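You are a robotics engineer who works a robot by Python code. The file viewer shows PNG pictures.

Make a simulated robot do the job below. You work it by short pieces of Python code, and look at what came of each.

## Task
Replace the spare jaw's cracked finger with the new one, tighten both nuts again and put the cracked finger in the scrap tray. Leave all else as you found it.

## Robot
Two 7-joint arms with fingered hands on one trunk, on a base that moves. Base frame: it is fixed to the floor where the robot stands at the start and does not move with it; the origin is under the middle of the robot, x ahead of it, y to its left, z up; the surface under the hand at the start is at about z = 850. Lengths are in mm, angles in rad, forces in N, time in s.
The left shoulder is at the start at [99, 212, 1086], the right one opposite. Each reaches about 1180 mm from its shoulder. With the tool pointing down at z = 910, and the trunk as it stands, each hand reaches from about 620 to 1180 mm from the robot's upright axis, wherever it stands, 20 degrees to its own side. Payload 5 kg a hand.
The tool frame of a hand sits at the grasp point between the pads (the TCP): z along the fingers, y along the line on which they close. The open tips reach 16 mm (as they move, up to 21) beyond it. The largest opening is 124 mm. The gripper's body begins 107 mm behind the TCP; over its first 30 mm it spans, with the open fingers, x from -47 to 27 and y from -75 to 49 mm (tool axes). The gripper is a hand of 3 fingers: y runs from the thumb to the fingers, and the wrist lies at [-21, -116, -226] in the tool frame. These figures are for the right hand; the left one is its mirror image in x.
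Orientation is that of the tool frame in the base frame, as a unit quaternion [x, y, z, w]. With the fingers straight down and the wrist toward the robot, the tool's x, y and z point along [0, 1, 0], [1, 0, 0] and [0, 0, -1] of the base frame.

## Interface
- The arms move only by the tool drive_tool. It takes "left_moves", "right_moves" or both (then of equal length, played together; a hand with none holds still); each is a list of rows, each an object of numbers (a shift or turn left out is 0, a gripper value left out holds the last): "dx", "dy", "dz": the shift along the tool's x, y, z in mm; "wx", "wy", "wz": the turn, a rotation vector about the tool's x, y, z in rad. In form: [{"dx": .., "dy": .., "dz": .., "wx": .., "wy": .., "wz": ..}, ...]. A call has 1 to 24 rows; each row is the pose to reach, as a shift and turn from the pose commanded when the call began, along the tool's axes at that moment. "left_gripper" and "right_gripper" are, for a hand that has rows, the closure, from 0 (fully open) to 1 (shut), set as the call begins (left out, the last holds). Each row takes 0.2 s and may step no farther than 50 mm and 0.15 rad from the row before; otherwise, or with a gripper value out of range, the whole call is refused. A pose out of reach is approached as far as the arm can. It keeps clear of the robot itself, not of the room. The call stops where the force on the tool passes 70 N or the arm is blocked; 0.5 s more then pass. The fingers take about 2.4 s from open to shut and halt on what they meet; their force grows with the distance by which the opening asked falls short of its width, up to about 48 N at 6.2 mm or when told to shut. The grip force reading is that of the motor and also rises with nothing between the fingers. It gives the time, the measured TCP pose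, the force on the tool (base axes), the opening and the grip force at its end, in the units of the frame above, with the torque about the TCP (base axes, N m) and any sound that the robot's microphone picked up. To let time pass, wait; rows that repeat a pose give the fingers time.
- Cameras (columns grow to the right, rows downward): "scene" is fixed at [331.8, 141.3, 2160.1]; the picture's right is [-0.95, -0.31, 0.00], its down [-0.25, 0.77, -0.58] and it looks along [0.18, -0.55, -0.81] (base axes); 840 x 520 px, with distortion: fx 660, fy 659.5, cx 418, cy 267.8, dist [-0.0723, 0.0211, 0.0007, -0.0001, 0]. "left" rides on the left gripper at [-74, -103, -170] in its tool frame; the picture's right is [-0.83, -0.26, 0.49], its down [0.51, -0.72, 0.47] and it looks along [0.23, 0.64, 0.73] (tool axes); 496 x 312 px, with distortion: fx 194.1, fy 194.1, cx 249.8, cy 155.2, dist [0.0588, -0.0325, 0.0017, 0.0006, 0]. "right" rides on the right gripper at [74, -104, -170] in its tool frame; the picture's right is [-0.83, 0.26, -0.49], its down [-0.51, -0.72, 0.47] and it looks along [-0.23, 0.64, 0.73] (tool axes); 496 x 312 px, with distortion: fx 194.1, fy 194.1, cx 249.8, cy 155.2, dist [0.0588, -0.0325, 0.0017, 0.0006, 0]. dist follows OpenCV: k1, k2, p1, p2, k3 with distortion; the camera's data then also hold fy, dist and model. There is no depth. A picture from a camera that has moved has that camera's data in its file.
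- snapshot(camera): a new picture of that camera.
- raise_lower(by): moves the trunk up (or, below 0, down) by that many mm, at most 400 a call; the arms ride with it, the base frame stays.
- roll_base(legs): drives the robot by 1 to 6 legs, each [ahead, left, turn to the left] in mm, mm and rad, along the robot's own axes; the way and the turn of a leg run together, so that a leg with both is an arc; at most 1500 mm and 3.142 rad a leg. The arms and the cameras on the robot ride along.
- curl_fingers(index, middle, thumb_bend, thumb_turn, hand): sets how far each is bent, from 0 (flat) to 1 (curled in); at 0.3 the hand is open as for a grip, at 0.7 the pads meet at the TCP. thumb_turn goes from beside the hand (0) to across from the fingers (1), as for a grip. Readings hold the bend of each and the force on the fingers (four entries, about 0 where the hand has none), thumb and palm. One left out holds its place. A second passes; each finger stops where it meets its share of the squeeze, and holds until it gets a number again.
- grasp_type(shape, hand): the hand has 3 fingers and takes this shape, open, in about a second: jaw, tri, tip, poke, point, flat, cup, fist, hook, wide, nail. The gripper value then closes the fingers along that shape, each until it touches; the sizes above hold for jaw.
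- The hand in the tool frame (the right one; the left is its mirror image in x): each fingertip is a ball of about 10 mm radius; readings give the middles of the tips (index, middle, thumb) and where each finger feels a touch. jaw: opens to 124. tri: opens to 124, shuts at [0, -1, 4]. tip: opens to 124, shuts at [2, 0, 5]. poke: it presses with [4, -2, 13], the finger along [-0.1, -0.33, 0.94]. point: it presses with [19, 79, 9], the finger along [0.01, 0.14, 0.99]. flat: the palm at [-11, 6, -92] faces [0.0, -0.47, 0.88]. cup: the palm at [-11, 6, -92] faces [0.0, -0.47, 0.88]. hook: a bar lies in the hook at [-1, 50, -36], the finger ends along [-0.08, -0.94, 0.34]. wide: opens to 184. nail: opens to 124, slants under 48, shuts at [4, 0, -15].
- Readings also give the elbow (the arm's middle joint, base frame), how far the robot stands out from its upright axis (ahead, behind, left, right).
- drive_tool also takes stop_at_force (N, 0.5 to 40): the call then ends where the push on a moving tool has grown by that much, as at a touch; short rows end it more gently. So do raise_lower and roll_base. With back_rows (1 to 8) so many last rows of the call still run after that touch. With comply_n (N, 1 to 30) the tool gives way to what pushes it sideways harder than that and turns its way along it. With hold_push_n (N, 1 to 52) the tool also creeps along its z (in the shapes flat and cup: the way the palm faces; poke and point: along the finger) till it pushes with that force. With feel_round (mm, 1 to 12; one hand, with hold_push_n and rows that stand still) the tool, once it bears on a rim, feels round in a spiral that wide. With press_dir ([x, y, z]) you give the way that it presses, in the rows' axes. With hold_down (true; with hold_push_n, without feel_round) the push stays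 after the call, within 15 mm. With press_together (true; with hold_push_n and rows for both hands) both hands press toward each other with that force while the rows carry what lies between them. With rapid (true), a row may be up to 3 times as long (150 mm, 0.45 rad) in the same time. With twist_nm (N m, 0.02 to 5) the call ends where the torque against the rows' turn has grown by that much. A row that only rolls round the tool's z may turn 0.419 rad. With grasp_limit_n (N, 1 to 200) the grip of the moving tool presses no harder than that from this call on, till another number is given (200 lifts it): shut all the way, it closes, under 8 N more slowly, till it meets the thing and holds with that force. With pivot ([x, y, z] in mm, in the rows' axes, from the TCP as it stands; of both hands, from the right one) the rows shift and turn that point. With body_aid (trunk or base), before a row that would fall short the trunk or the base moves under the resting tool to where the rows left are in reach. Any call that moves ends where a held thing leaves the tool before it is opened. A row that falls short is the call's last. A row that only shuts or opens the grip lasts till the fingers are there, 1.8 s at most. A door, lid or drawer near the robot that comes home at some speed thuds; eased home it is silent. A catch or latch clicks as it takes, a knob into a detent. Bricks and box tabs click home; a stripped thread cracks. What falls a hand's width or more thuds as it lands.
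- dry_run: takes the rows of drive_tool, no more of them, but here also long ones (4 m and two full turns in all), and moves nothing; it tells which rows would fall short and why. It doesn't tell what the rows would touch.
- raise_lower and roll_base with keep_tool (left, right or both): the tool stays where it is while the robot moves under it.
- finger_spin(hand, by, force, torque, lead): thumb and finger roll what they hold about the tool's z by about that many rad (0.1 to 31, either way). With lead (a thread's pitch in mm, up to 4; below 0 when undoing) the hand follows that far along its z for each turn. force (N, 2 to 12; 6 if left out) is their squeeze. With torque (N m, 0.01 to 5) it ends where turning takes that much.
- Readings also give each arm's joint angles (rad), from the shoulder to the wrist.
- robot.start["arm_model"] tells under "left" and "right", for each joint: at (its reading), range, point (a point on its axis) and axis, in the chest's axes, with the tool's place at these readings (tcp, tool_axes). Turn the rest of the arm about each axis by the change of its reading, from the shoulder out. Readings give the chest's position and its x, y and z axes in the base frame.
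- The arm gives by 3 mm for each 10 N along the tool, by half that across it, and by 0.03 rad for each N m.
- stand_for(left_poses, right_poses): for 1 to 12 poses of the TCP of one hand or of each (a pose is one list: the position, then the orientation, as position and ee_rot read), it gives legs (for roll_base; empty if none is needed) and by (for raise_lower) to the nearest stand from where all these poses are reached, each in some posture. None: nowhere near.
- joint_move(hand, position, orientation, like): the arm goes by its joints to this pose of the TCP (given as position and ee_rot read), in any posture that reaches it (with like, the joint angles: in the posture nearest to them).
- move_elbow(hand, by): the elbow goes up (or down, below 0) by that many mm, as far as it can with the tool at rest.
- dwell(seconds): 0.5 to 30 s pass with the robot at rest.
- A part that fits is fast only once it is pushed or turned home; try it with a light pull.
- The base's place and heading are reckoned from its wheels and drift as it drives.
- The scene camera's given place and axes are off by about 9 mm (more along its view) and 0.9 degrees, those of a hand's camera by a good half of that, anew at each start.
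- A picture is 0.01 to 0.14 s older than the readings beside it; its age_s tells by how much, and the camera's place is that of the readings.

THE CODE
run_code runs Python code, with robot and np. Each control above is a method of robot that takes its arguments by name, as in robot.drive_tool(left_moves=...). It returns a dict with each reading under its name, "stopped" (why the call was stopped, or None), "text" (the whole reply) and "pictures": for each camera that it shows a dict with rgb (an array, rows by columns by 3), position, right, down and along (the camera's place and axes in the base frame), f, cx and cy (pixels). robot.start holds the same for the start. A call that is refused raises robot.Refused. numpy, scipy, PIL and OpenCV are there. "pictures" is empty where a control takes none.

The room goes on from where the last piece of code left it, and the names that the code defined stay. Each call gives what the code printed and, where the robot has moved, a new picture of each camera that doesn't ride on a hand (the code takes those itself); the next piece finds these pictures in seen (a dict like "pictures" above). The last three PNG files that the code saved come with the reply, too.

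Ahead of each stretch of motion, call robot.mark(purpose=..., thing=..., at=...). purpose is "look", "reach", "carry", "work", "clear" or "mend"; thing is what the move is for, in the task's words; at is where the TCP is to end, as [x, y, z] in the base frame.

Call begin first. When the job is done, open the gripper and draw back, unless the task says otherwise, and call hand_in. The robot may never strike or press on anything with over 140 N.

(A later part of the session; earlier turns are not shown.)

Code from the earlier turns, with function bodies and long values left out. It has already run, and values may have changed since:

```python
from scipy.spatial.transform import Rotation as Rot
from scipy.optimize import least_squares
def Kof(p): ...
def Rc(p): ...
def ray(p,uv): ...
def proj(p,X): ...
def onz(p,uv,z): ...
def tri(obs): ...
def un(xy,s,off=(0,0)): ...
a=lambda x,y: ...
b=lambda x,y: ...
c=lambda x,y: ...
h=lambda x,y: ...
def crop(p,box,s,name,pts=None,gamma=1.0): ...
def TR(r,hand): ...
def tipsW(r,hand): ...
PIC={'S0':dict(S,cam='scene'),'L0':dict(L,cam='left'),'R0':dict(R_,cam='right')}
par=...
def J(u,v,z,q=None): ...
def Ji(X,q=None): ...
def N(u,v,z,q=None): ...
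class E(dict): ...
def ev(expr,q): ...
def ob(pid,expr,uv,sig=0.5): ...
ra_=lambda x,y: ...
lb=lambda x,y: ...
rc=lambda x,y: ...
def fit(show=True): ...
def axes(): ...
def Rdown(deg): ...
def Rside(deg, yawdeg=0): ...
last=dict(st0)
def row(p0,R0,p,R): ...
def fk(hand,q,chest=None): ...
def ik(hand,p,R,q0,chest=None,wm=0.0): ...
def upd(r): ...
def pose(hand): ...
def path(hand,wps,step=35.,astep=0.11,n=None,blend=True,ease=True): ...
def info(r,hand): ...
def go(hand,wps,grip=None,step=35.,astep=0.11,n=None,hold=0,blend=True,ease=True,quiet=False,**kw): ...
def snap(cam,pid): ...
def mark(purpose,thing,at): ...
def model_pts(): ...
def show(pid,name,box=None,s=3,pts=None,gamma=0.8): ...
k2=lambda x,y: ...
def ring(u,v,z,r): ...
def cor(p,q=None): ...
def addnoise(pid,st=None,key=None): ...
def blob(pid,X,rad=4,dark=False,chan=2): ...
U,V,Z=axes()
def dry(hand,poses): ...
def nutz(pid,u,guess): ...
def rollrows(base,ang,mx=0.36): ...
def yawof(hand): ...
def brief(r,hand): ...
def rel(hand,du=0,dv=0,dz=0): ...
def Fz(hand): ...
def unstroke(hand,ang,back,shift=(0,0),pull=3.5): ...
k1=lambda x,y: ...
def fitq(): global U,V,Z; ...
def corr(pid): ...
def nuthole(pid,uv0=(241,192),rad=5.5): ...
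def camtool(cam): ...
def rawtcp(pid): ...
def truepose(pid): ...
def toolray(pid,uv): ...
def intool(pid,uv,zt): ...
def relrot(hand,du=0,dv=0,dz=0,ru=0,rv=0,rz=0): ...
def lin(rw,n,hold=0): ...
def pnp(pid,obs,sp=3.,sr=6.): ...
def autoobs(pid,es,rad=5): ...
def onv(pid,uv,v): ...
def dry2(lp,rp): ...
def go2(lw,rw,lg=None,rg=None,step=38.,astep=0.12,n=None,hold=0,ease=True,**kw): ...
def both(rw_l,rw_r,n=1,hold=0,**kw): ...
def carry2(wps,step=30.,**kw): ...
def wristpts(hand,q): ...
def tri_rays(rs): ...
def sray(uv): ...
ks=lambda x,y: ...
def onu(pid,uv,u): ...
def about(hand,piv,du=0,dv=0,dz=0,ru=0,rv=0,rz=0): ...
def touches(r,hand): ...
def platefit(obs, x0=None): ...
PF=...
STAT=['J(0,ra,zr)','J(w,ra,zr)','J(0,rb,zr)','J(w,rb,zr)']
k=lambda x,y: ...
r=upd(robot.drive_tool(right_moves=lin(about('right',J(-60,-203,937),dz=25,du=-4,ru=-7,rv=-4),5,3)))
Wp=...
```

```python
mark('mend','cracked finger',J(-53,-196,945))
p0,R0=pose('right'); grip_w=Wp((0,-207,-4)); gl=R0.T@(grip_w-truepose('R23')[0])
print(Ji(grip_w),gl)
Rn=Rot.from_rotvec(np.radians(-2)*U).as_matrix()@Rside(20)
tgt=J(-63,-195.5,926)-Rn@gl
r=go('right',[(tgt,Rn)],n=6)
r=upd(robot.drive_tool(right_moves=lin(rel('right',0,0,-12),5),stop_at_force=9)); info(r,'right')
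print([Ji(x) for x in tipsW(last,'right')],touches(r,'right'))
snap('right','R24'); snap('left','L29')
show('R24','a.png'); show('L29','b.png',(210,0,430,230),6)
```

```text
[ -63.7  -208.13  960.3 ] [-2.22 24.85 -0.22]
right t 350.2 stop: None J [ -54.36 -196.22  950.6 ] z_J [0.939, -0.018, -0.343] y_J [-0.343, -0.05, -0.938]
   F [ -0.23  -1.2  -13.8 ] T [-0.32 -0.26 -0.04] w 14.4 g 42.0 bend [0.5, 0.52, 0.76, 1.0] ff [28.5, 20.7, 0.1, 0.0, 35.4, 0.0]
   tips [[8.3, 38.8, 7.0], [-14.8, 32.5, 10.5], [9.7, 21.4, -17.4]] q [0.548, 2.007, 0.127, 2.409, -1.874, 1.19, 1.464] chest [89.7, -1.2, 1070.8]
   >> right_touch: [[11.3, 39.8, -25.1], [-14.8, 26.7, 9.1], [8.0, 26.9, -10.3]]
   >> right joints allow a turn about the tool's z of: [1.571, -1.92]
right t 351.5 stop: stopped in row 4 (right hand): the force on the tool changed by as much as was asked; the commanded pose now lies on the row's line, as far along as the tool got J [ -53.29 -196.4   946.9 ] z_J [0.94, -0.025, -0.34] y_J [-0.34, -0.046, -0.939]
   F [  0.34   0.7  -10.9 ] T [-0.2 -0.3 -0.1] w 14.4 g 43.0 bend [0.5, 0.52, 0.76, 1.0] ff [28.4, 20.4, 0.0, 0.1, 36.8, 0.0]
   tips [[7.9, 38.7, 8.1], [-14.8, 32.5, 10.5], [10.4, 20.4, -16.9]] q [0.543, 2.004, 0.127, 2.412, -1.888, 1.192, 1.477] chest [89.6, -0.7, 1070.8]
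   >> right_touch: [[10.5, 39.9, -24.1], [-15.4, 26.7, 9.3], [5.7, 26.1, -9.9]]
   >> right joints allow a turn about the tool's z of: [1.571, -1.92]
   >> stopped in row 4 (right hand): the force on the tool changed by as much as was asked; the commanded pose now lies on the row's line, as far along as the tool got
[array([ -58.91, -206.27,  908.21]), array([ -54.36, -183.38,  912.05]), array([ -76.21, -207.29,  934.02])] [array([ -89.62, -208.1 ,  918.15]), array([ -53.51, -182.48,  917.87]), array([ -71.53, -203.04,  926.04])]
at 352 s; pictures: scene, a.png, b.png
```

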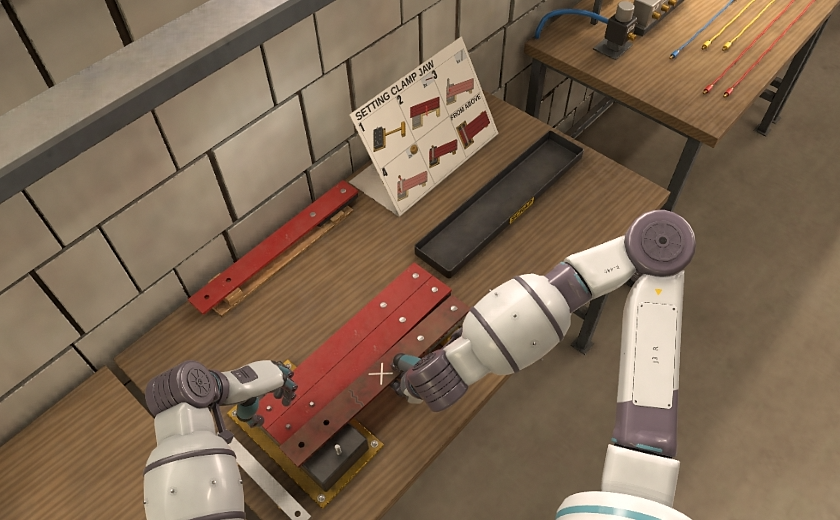

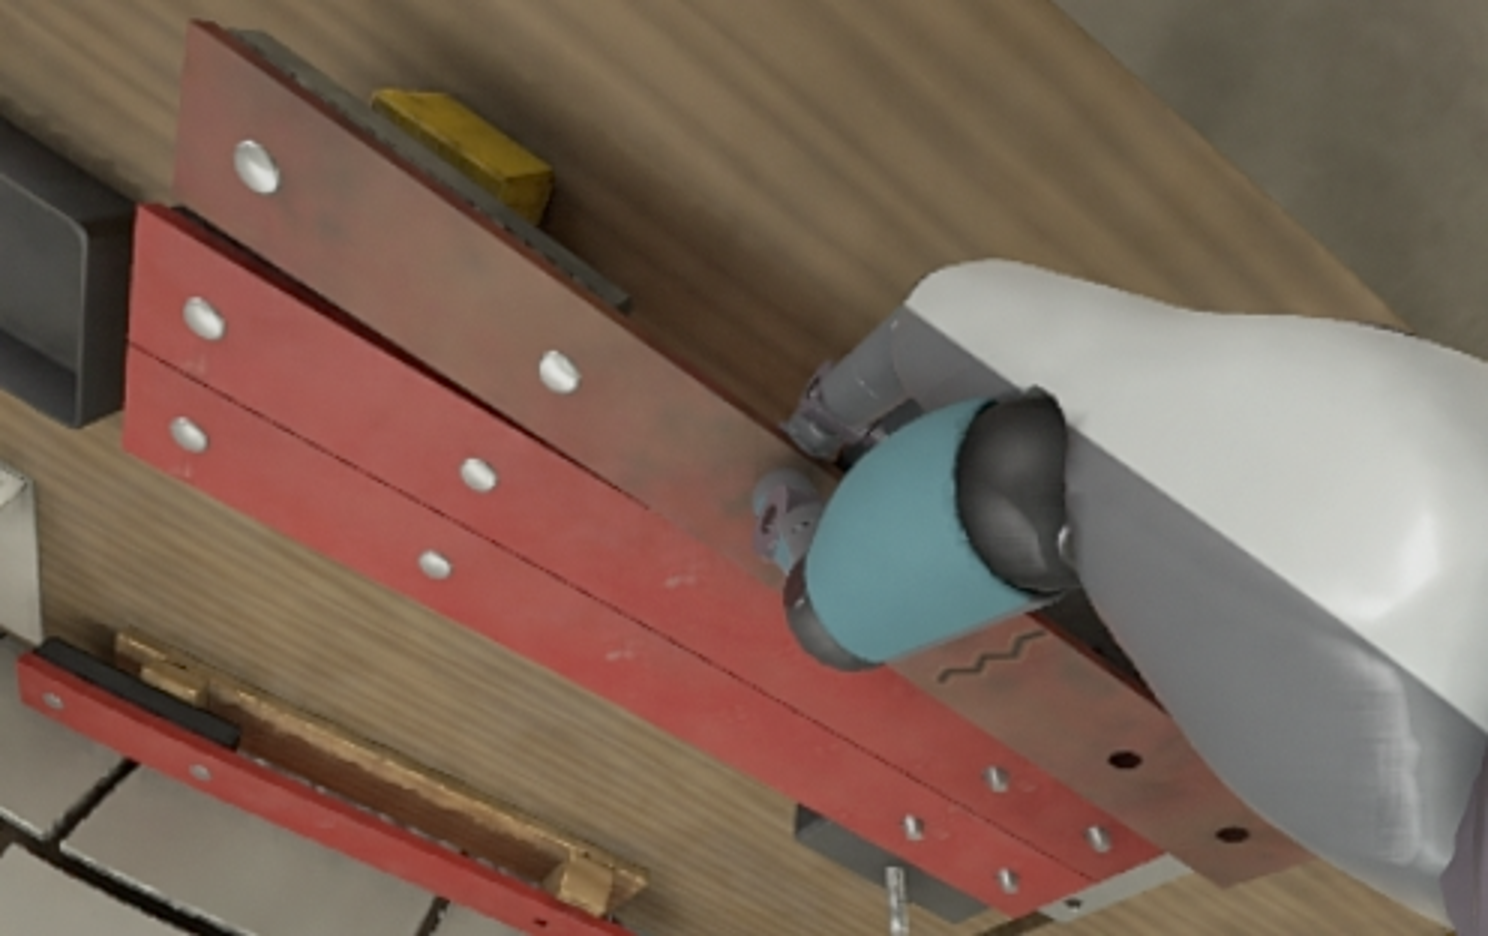

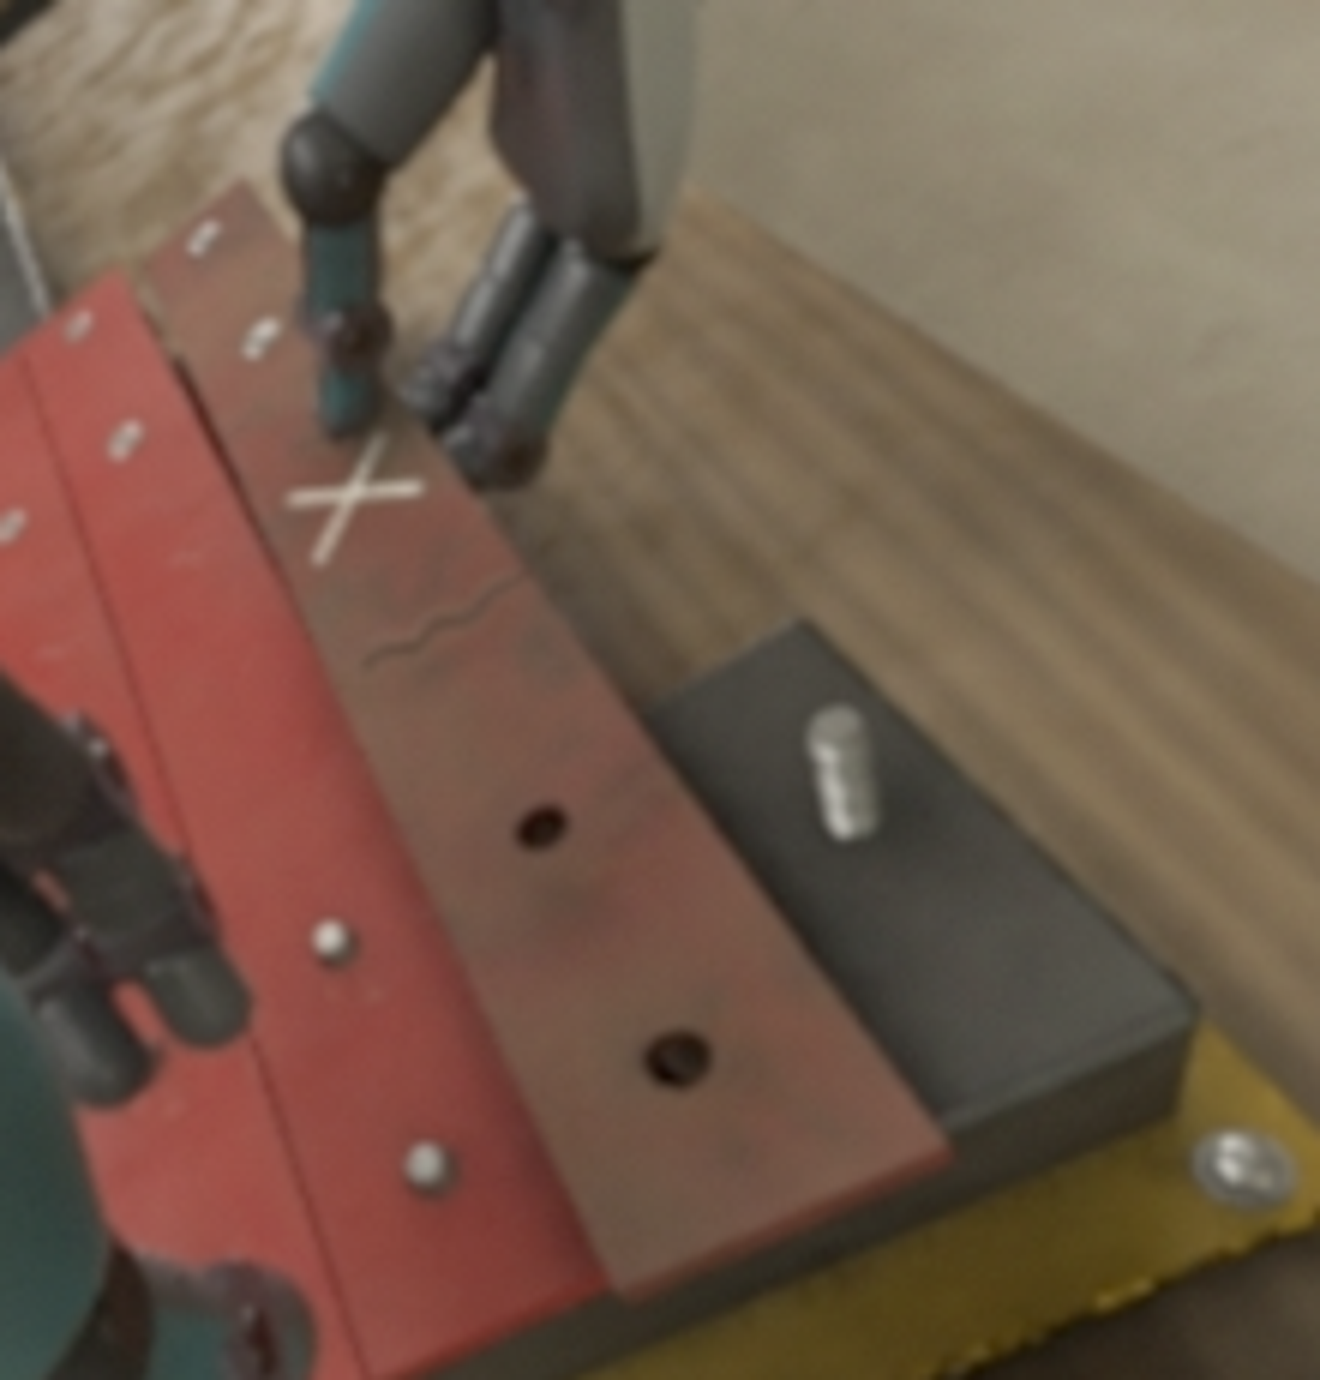

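```python
r=upd(robot.drive_tool(right_moves=lin(rel('right',0,0,-4.5),2))); brief(r,'right')
r=upd(robot.curl_fingers(hand='right',index=0.49,middle=0.49,thumb_bend=0.64)); info(r,'right')
snap('right','R24'); snap('left','L29')
show('R24','a.png'); show('L29','b.png',(210,0,430,230),6)
```

```text
t 352.3 None J [ -56.3  -196.54  946.6 ] yaw -173 F [-0.16 -1.83  1.3 ] Tz -0.02 w 14.5 ff 29.9 48.3 right_touch: [[11.2, 39.4, -25.7], [-14.6, 27.2, 8.3], [4.2, 24.7, -8.3]]
right t 353.6 stop: None J [ -54.94 -195.17  944.1 ] z_J [0.937, -0.021, -0.347] y_J [-0.348, -0.033, -0.937]
   F [-0.01 -0.22  0.5 ] T [-0.01 -0.01  0.  ] w 47.3 g 0.0 bend [0.49, 0.49, 0.64, 1.0] ff [0.1, 0.1, 0.1, 0.0, 0.1, 0.0]
   tips [[7.6, 42.2, 4.9], [-15.2, 41.7, 5.0], [-0.7, -19.2, 3.7]] q [0.541, 1.993, 0.126, 2.409, -1.881, 1.185, 1.473] chest [88.3, 0.1, 1071.2]
   >> left_mean force: [0.06, -0.01, 0.33]
   >> right_mean force: [-0.27, -0.45, -0.07]
at 354 s; pictures: scene, a.png, b.png
```

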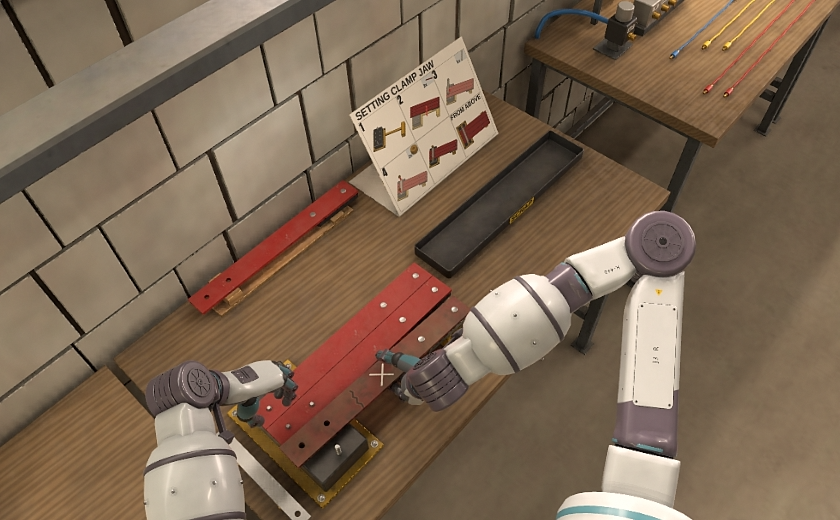

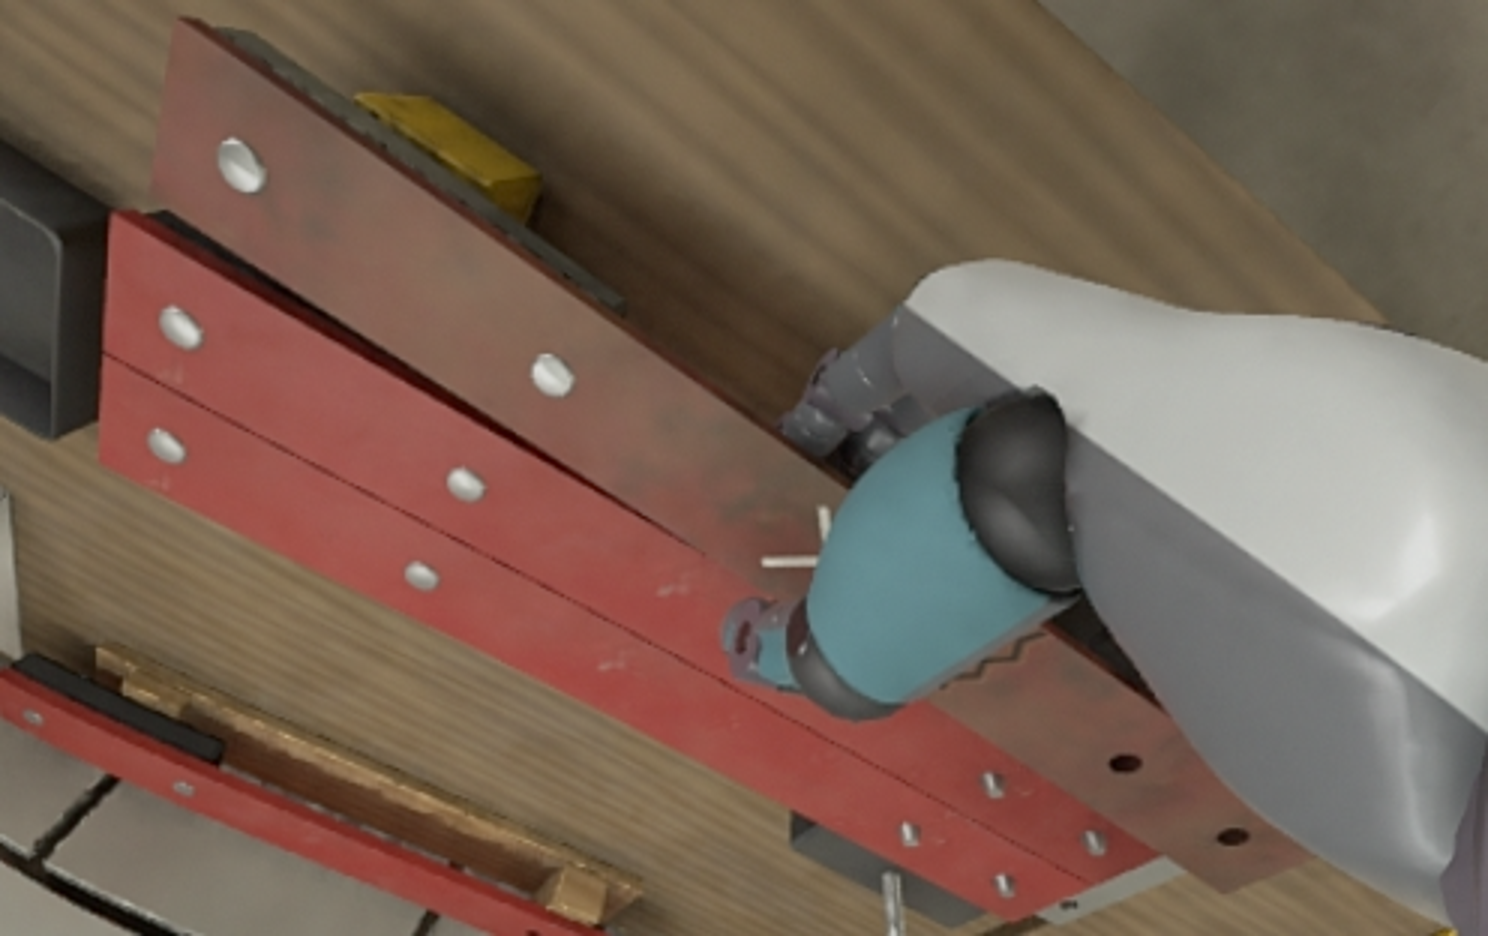

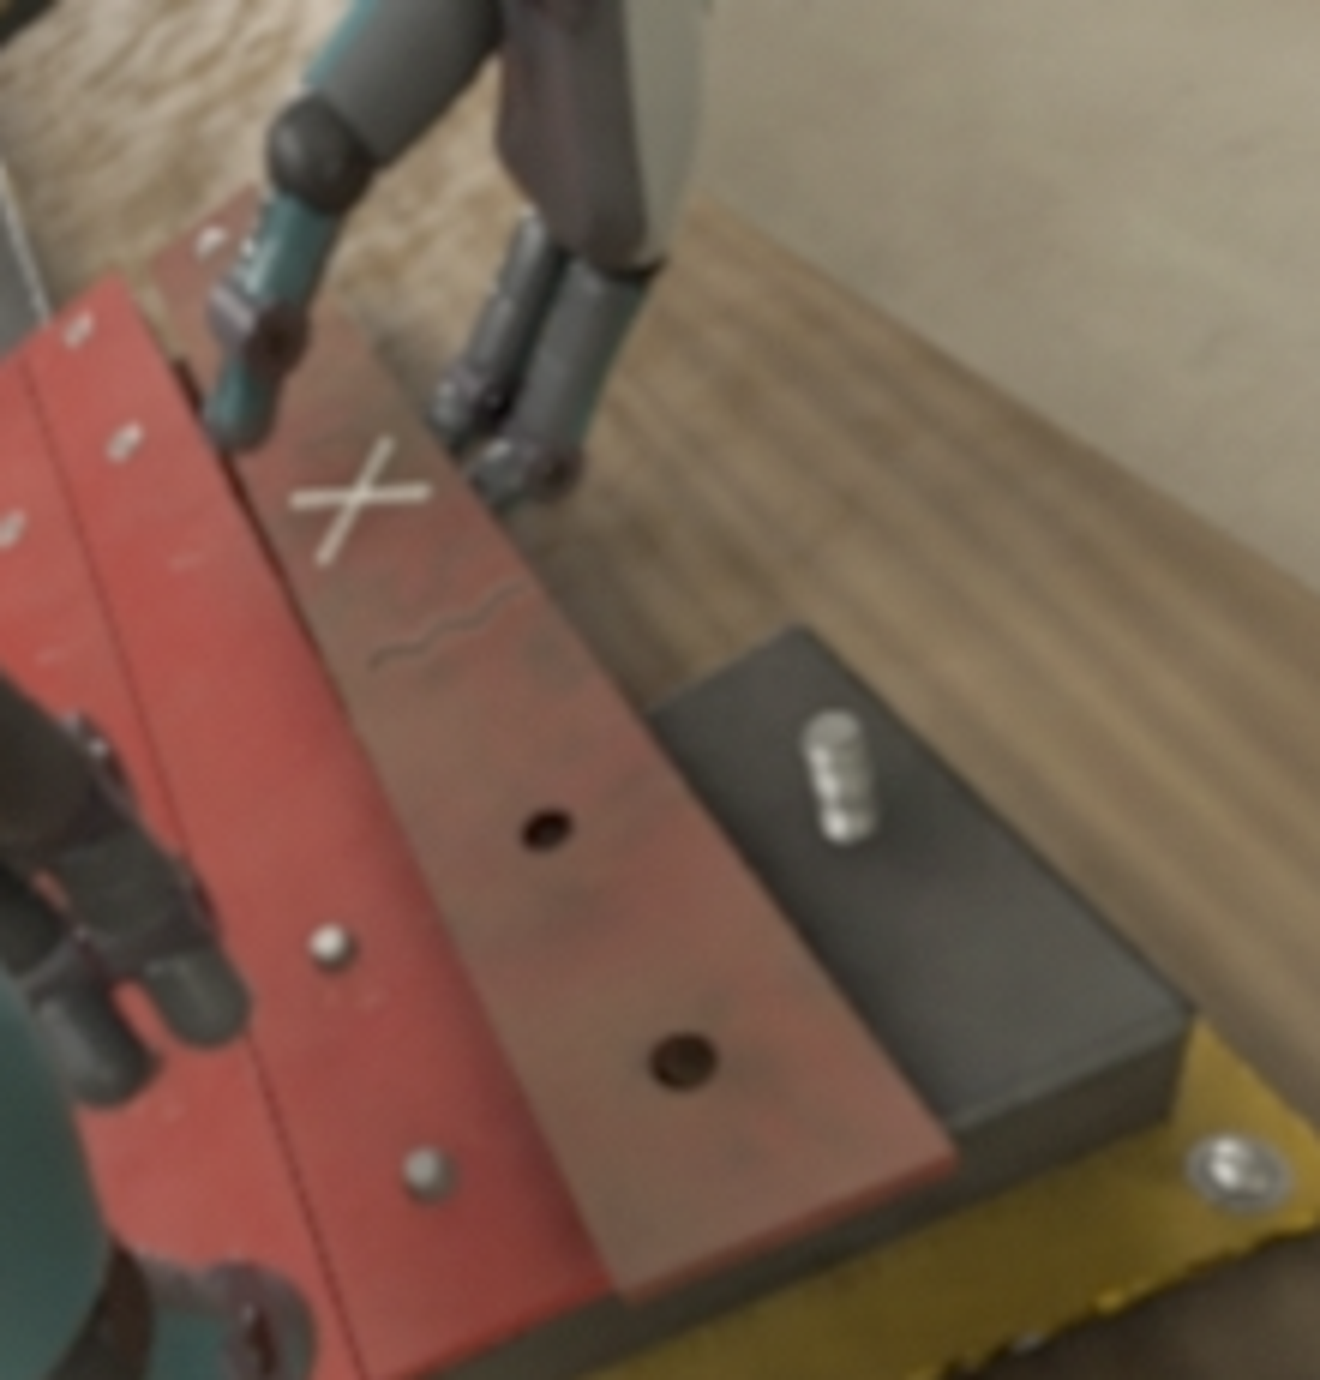

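```python
pnp('R24',autoobs('R24',STAT,8)+[('J(0,-d,zpin)',h(993,784)),('J(w,-d,zpin)',h(910,833)),('J(w,d,zpin)',h(1004,883)),('J(w/2,v1,zf)',h(103,351)),('J(-w/2+0.4,v1,zf)',h(110,209))],1,2)
pnp('L29',autoobs('L29',STAT,4)+[('J(0,-d,zpt)',k(329,943)),('J(0,d,zpt)',k(423,1169)),('J(-su,sv,zs)',k(1239,1173))],1,2)
x,Wp=platefit([('R24',PF['ha'],h(1233,836)),('R24',PF['hb'],h(1125,763)),('R24',PF['ra'],h(553,374)),('R24',PF['rb'],h(241,166)),('R24',PF['tipN'],h(181,17)),('R24',PF['rootF'],h(1226,892)),
 ('L29',PF['ha'],k(685,1062)),('L29',PF['hb'],k(547,830)),('L29',PF['X'],k(361,494)),('L29',PF['rootN'],k(955,1158)),('L29',PF['rootF'],k(627,1300))],[-60,-190,926,2,0,0])
tt=truepose('R24')[0]; print(Ji(tt),Ji(pose('right')[0]))
c_=Wp((0,-272,-7.7)); print('under plate',Ji(c_),'pad start',Ji(Wp((-29,-299,-20))))
o,d=ray(cor(PIC['R24']),h(627,303)); print('pad corner seen',onu('R24',h(627,303),Ji(Wp((-29,-299,-20)))[0]))
```

```text
R24 pnp [ 1.43 -1.73  0.65 -0.04 -0.98 -1.95] res 0.37
L29 pnp [ 0.04 -0.1   0.21  0.3  -0.32  1.74] res 0.23
plate [ -62.93 -187.72  926.93    2.36   -1.98   -1.67] sd [0.21 0.23 0.26 0.09 0.93 0.06] maxres px 1.62
  hole a [-56.31  44.54 936.62] hole b [-58.16 -20.49 933.91] tip [ -69.78 -427.59  916.92]
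[ -54.32 -195.8   943.97] [ -54.94 -195.17  944.1 ]
under plate [ -64.71 -259.31  916.24] pad start [ -94.02 -284.91  901.85]
pad corner seen [ -94.02 -286.74  901.17]
at 354 s; pictures: none, as the robot has not moved
```

```python
Rg=Rot.from_rotvec(np.radians(2.4)*U+np.radians(-1.7)*Z).as_matrix()@Rside(22)
tgt=c_+1.5*U-10*Z-Rg@np.array([0,24.5,5.3])-(tt-pose('right')[0])*0.5
print(Ji(tgt))
r=go('right',[(pose('right')[0]-8*Z-8*V,None),(tgt,Rg)],step=22)
r=upd(robot.curl_fingers(hand='right',index=0.70,middle=0.70,thumb_bend=0.92)); info(r,'right')
print([Ji(x) for x in tipsW(last,'right')],touches(r,'right'))
snap('right','R25'); show('R25','a.png')
```

```text
[ -59.28 -260.16  930.98]
right t 355.0 stop: None J [ -58.98 -260.04  930.3 ] z_J [0.926, -0.013, -0.378] y_J [-0.377, 0.041, -0.925]
   F [-0.27 -0.12  0.4 ] T [-0.    0.03 -0.02] w 47.7 g 0.1 bend [0.49, 0.49, 0.64, 1.0] ff [0.0, 0.0, 0.0, 0.0, 0.0, 0.0]
   tips [[7.6, 42.2, 4.9], [-15.2, 41.7, 5.0], [-1.8, -18.7, 2.9]] q [0.965, 1.965, -0.342, 2.398, -1.848, 1.072, 1.33] chest [88.5, -0.2, 1072.0]
   >> right joints allow a turn about the tool's z of: [2.094, -1.396]
right t 356.4 stop: None J [ -59.34 -259.98  934.7 ] z_J [0.93, -0.01, -0.367] y_J [-0.366, 0.038, -0.93]
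   F [-0.31  1.18 11.7 ] T [-0.22 -0.23  0.07] w 15.9 g 44.6 bend [0.51, 0.58, 0.7, 1.0] ff [27.3, 13.7, 0.0, 0.0, 49.5, 0.0]
   tips [[9.5, 34.3, 9.0], [-16.2, 24.7, 9.9], [4.6, 7.7, -6.8]] q [0.969, 1.969, -0.34, 2.402, -1.854, 1.072, 1.332] chest [88.6, 0.8, 1072.0]
   >> left_mean force: [-0.07, 0.17, -0.2]
   >> right_mean force: [1.59, 0.28, 9.22]
   >> right_touch: [[11.3, 31.0, -25.1], [-16.2, 18.8, 8.0], [4.6, 13.6, -4.7]]
[array([ -63.74, -268.25,  899.21]), array([ -58.78, -242.95,  908.62]), array([ -68.59, -264.21,  929.89])] [array([ -94.3 , -269.83,  914.71]), array([ -58.39, -243.16,  914.8 ]), array([ -68.79, -264.01,  923.63])]
at 356 s; pictures: scene, a.png
```

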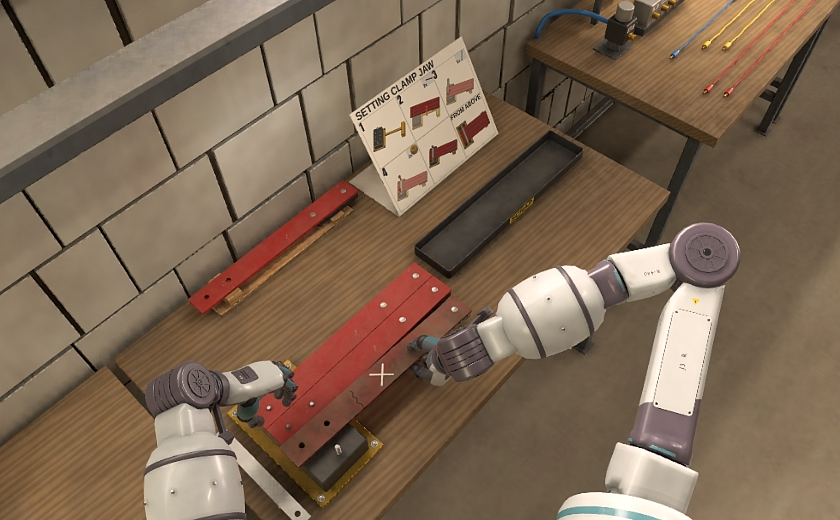

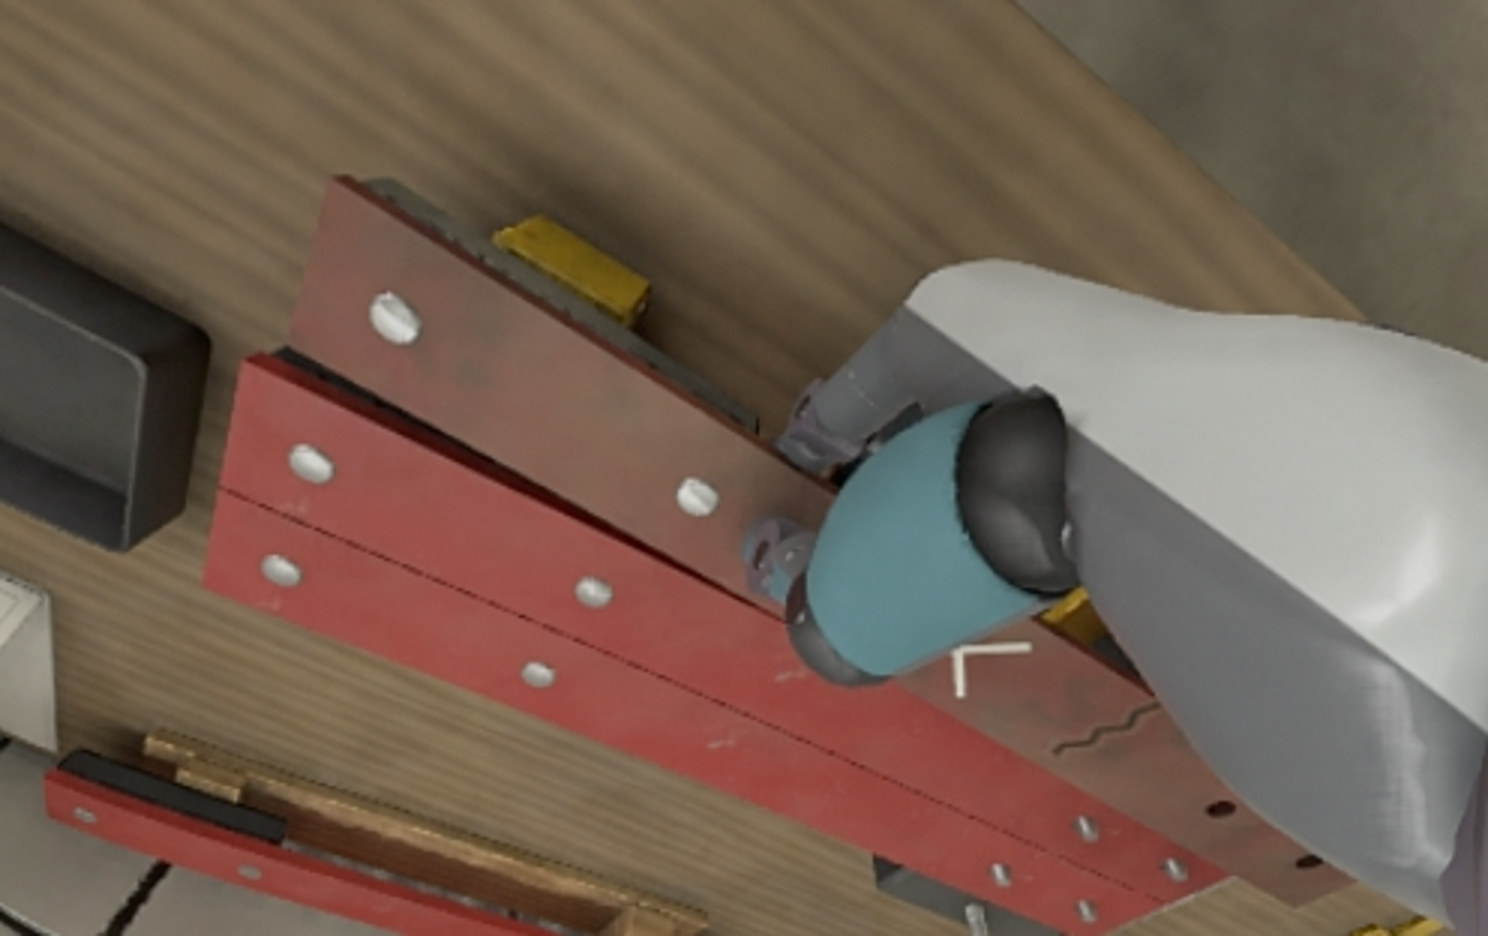

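```python
mark('carry','cracked finger',J(-55,-260,990))
r=upd(robot.drive_tool(right_moves=lin(about('right',J(-63,-260,920),dz=6,rv=-9),4,2))); info(r,'right')
print([Ji(x) for x in tipsW(last,'right')],touches(r,'right'))
```

```text
right t 357.6 stop: None J [ -62.68 -258.63  936.4 ] z_J [0.973, -0.01, -0.231] y_J [-0.23, 0.041, -0.972]
   F [0.31 2.   2.4 ] T [-0.3  -0.07  0.07] w 12.7 g 39.4 bend [0.53, 0.56, 0.7, 1.0] ff [21.6, 17.6, 0.0, 0.0, 39.9, 0.0]
   tips [[8.7, 30.1, 8.5], [-15.9, 26.7, 10.6], [5.9, 8.9, -7.8]] q [1.03, 1.972, -0.449, 2.477, -2.093, 1.033, 1.478] chest [88.3, -0.4, 1072.1]
   >> left_mean force: [-0.36, -0.38, 0.05]
   >> right_mean force: [0.87, 1.6, 1.86]
   >> right_touch: [[11.2, 28.8, -27.8], [-16.6, 20.2, 9.4], [6.1, 16.4, -5.5]]
   >> right joints allow a turn about the tool's z of: [2.094, -0.698]
[array([ -61.52, -266.19,  904.85]), array([ -58.22, -241.77,  908.58]), array([ -72.44, -264.09,  929.33])] [array([ -96.58, -268.38,  914.41]), array([ -57.88, -241.32,  915.21]), array([ -71.93, -264.01,  921.5 ])]
at 358 s; pictures: scene
```

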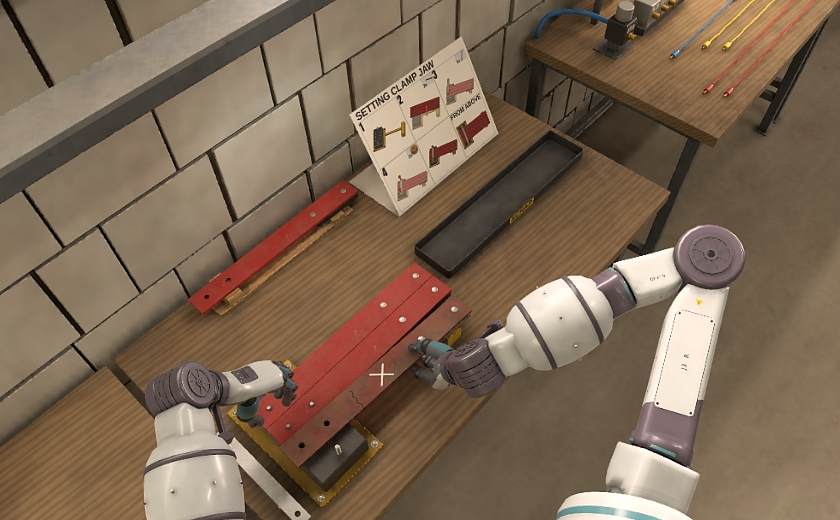

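```python
r=upd(robot.drive_tool(right_moves=lin(about('right',J(-63,-260,920),dz=15,rv=-1),5,3))); info(r,'right')
print([Ji(x) for x in tipsW(last,'right')],touches(r,'right'))
snap('right','R26'); snap('left','L30')
show('R26','a.png'); show('L30','b.png',(210,0,430,230),6)
```

```text
right t 359.3 stop: None J [ -59.26 -262.58  947.1 ] z_J [0.977, -0.009, -0.212] y_J [-0.211, 0.034, -0.977]
   F [ -0.41   0.91 -19.8 ] T [-0.29 -0.02 -0.03] w 14.3 g 42.1 bend [0.5, 0.51, 0.74, 1.0] ff [29.6, 22.6, 0.0, 0.0, 32.7, 0.0]
   tips [[10.2, 34.6, 10.1], [-16.4, 33.9, 11.4], [6.4, 15.0, -10.7]] q [1.045, 1.986, -0.447, 2.482, -2.094, 1.035, 1.478] chest [90.4, -0.9, 1073.4]
   >> left_mean force: [0.02, -0.22, 0.08]
   >> right_mean force: [-0.32, -0.44, -19.42]
   >> right_touch: [[12.0, 31.9, -25.3], [-16.0, 27.0, 10.9], [7.0, 22.3, -11.6]]
   >> right joints allow a turn about the tool's z of: [2.094, -0.524]
[array([ -56.86, -271.67,  910.84]), array([ -55.03, -245.12,  912.09]), array([ -72.99, -268.37,  934.51])] [array([ -90.92, -273.26,  920.92]), array([ -54.07, -245.76,  918.92]), array([ -75.42, -268.71,  927.55])]
at 359 s; pictures: scene, a.png, b.png
```

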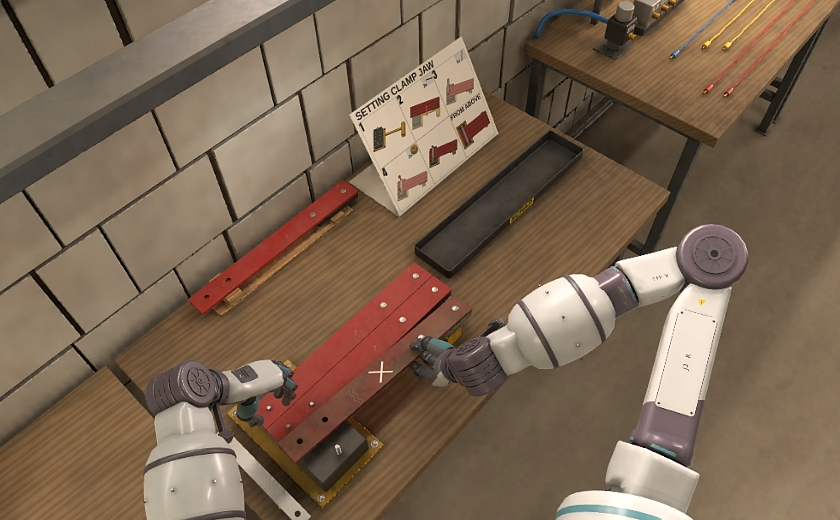

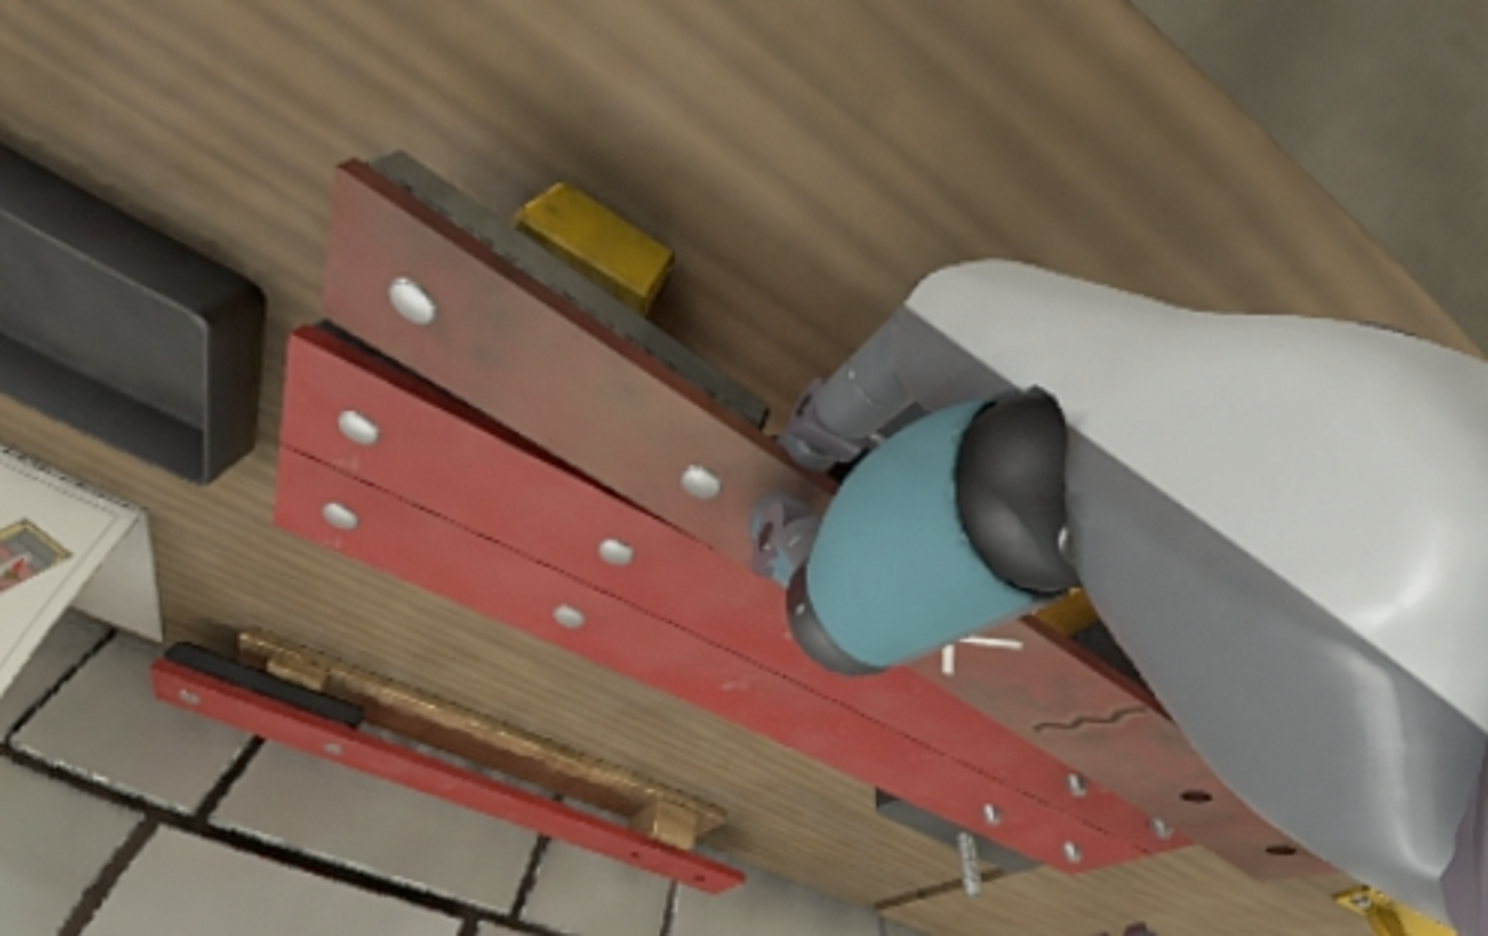

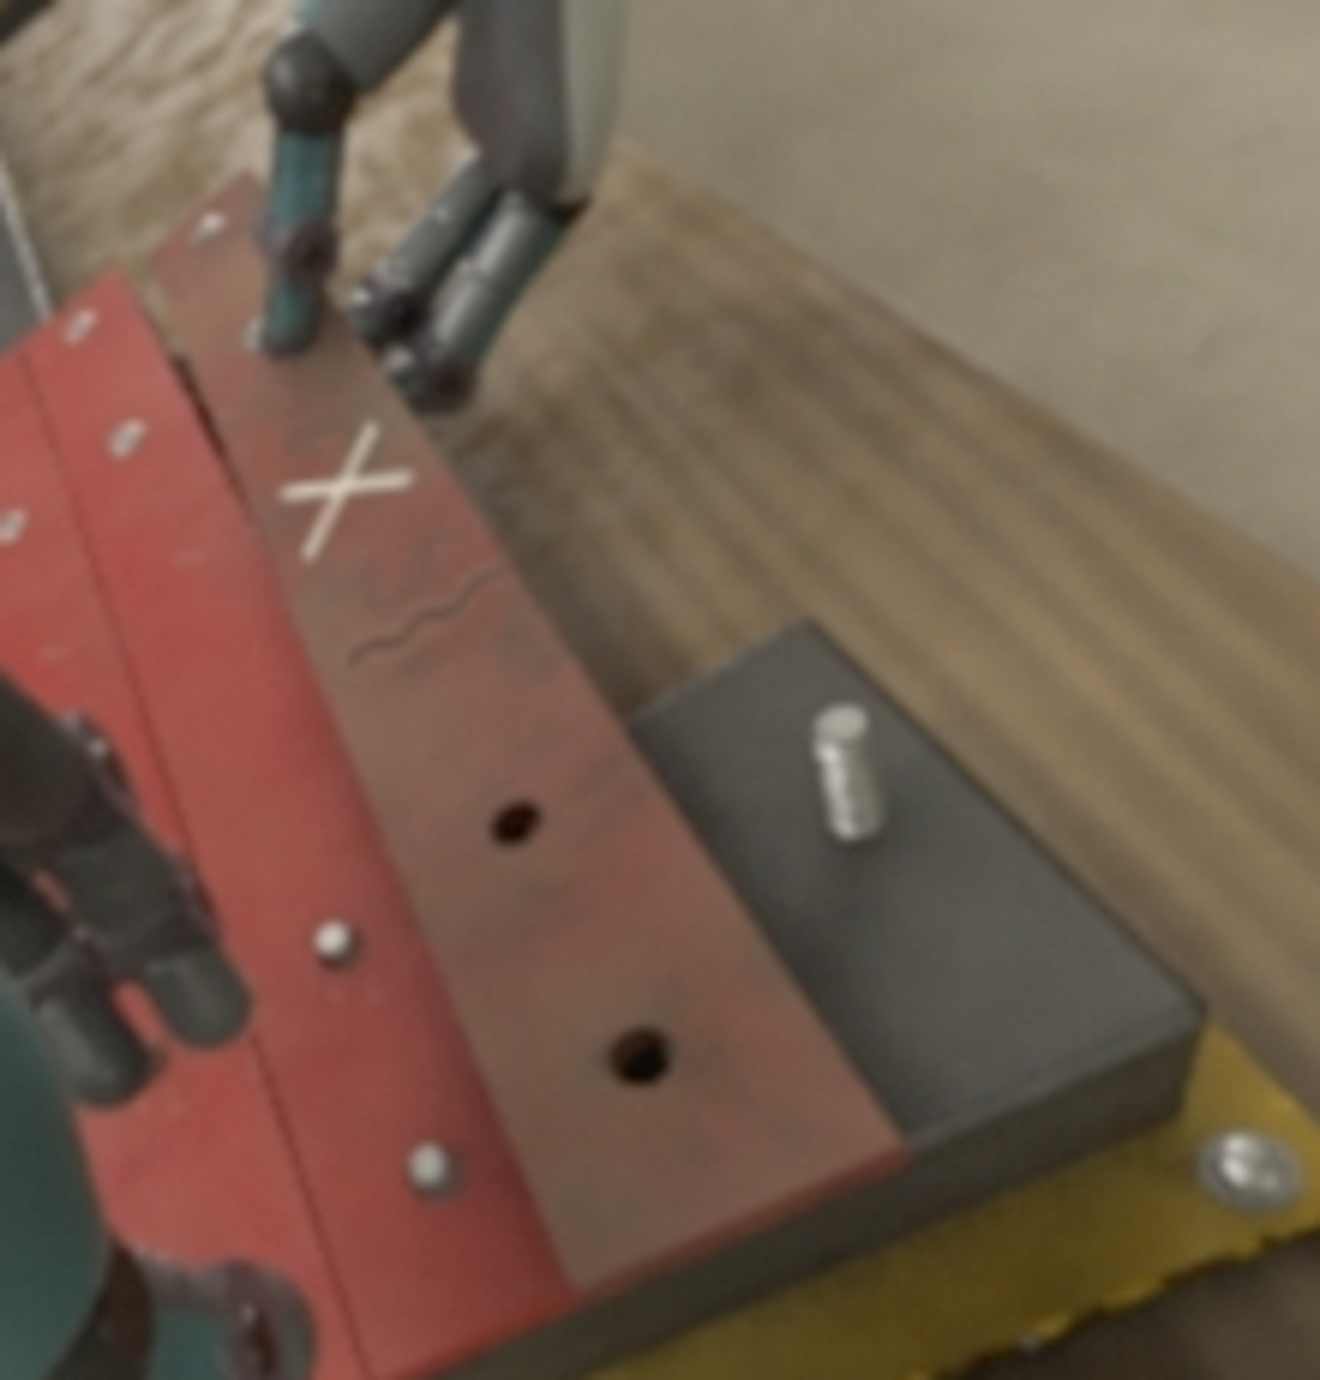

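```python
r=upd(robot.drive_tool(right_moves=[relrot('right',dz=z_,du=-z_*0.08) for z_ in(4,11,20,30,38,42,42,42)])); info(r,'right')
print([Ji(x) for x in tipsW(last,'right')],touches(r,'right'))
snap('right','R27'); snap('left','L31')
show('R27','a.png'); show('L31','b.png',(210,0,430,230),6)
```

```text
right t 361.6 stop: None J [ -65.24 -261.97  993.2 ] z_J [0.977, -0.015, -0.212] y_J [-0.211, 0.042, -0.976]
   F [ -0.41  -0.07 -19.1 ] T [-0.25 -0.08  0.03] w 14.6 g 42.3 bend [0.49, 0.51, 0.74, 1.0] ff [29.9, 22.6, 0.0, 0.0, 32.9, 0.1]
   tips [[9.9, 35.8, 10.3], [-16.4, 33.9, 11.4], [6.4, 15.3, -11.7]] q [1.084, 2.04, -0.374, 2.471, -1.948, 1.044, 1.421] chest [90.4, -0.8, 1073.5]
   >> left_mean force: [0.1, 0.22, 0.01]
   >> right_mean force: [-0.19, -0.19, -19.39]
   >> right_touch: [[12.2, 32.0, -25.6], [-15.9, 27.1, 10.5], [7.3, 22.3, -11.2]]
   >> right joints allow a turn about the tool's z of: [2.094, -0.698]
[array([ -62.98, -270.51,  955.68]), array([ -60.88, -244.34,  958.3 ]), array([ -80.05, -267.55,  980.5 ])] [array([ -97.3 , -272.44,  966.92]), array([ -60.34, -245.11,  965.11]), array([ -81.07, -268.16,  973.53])]
at 362 s; pictures: scene, a.png, b.png
```

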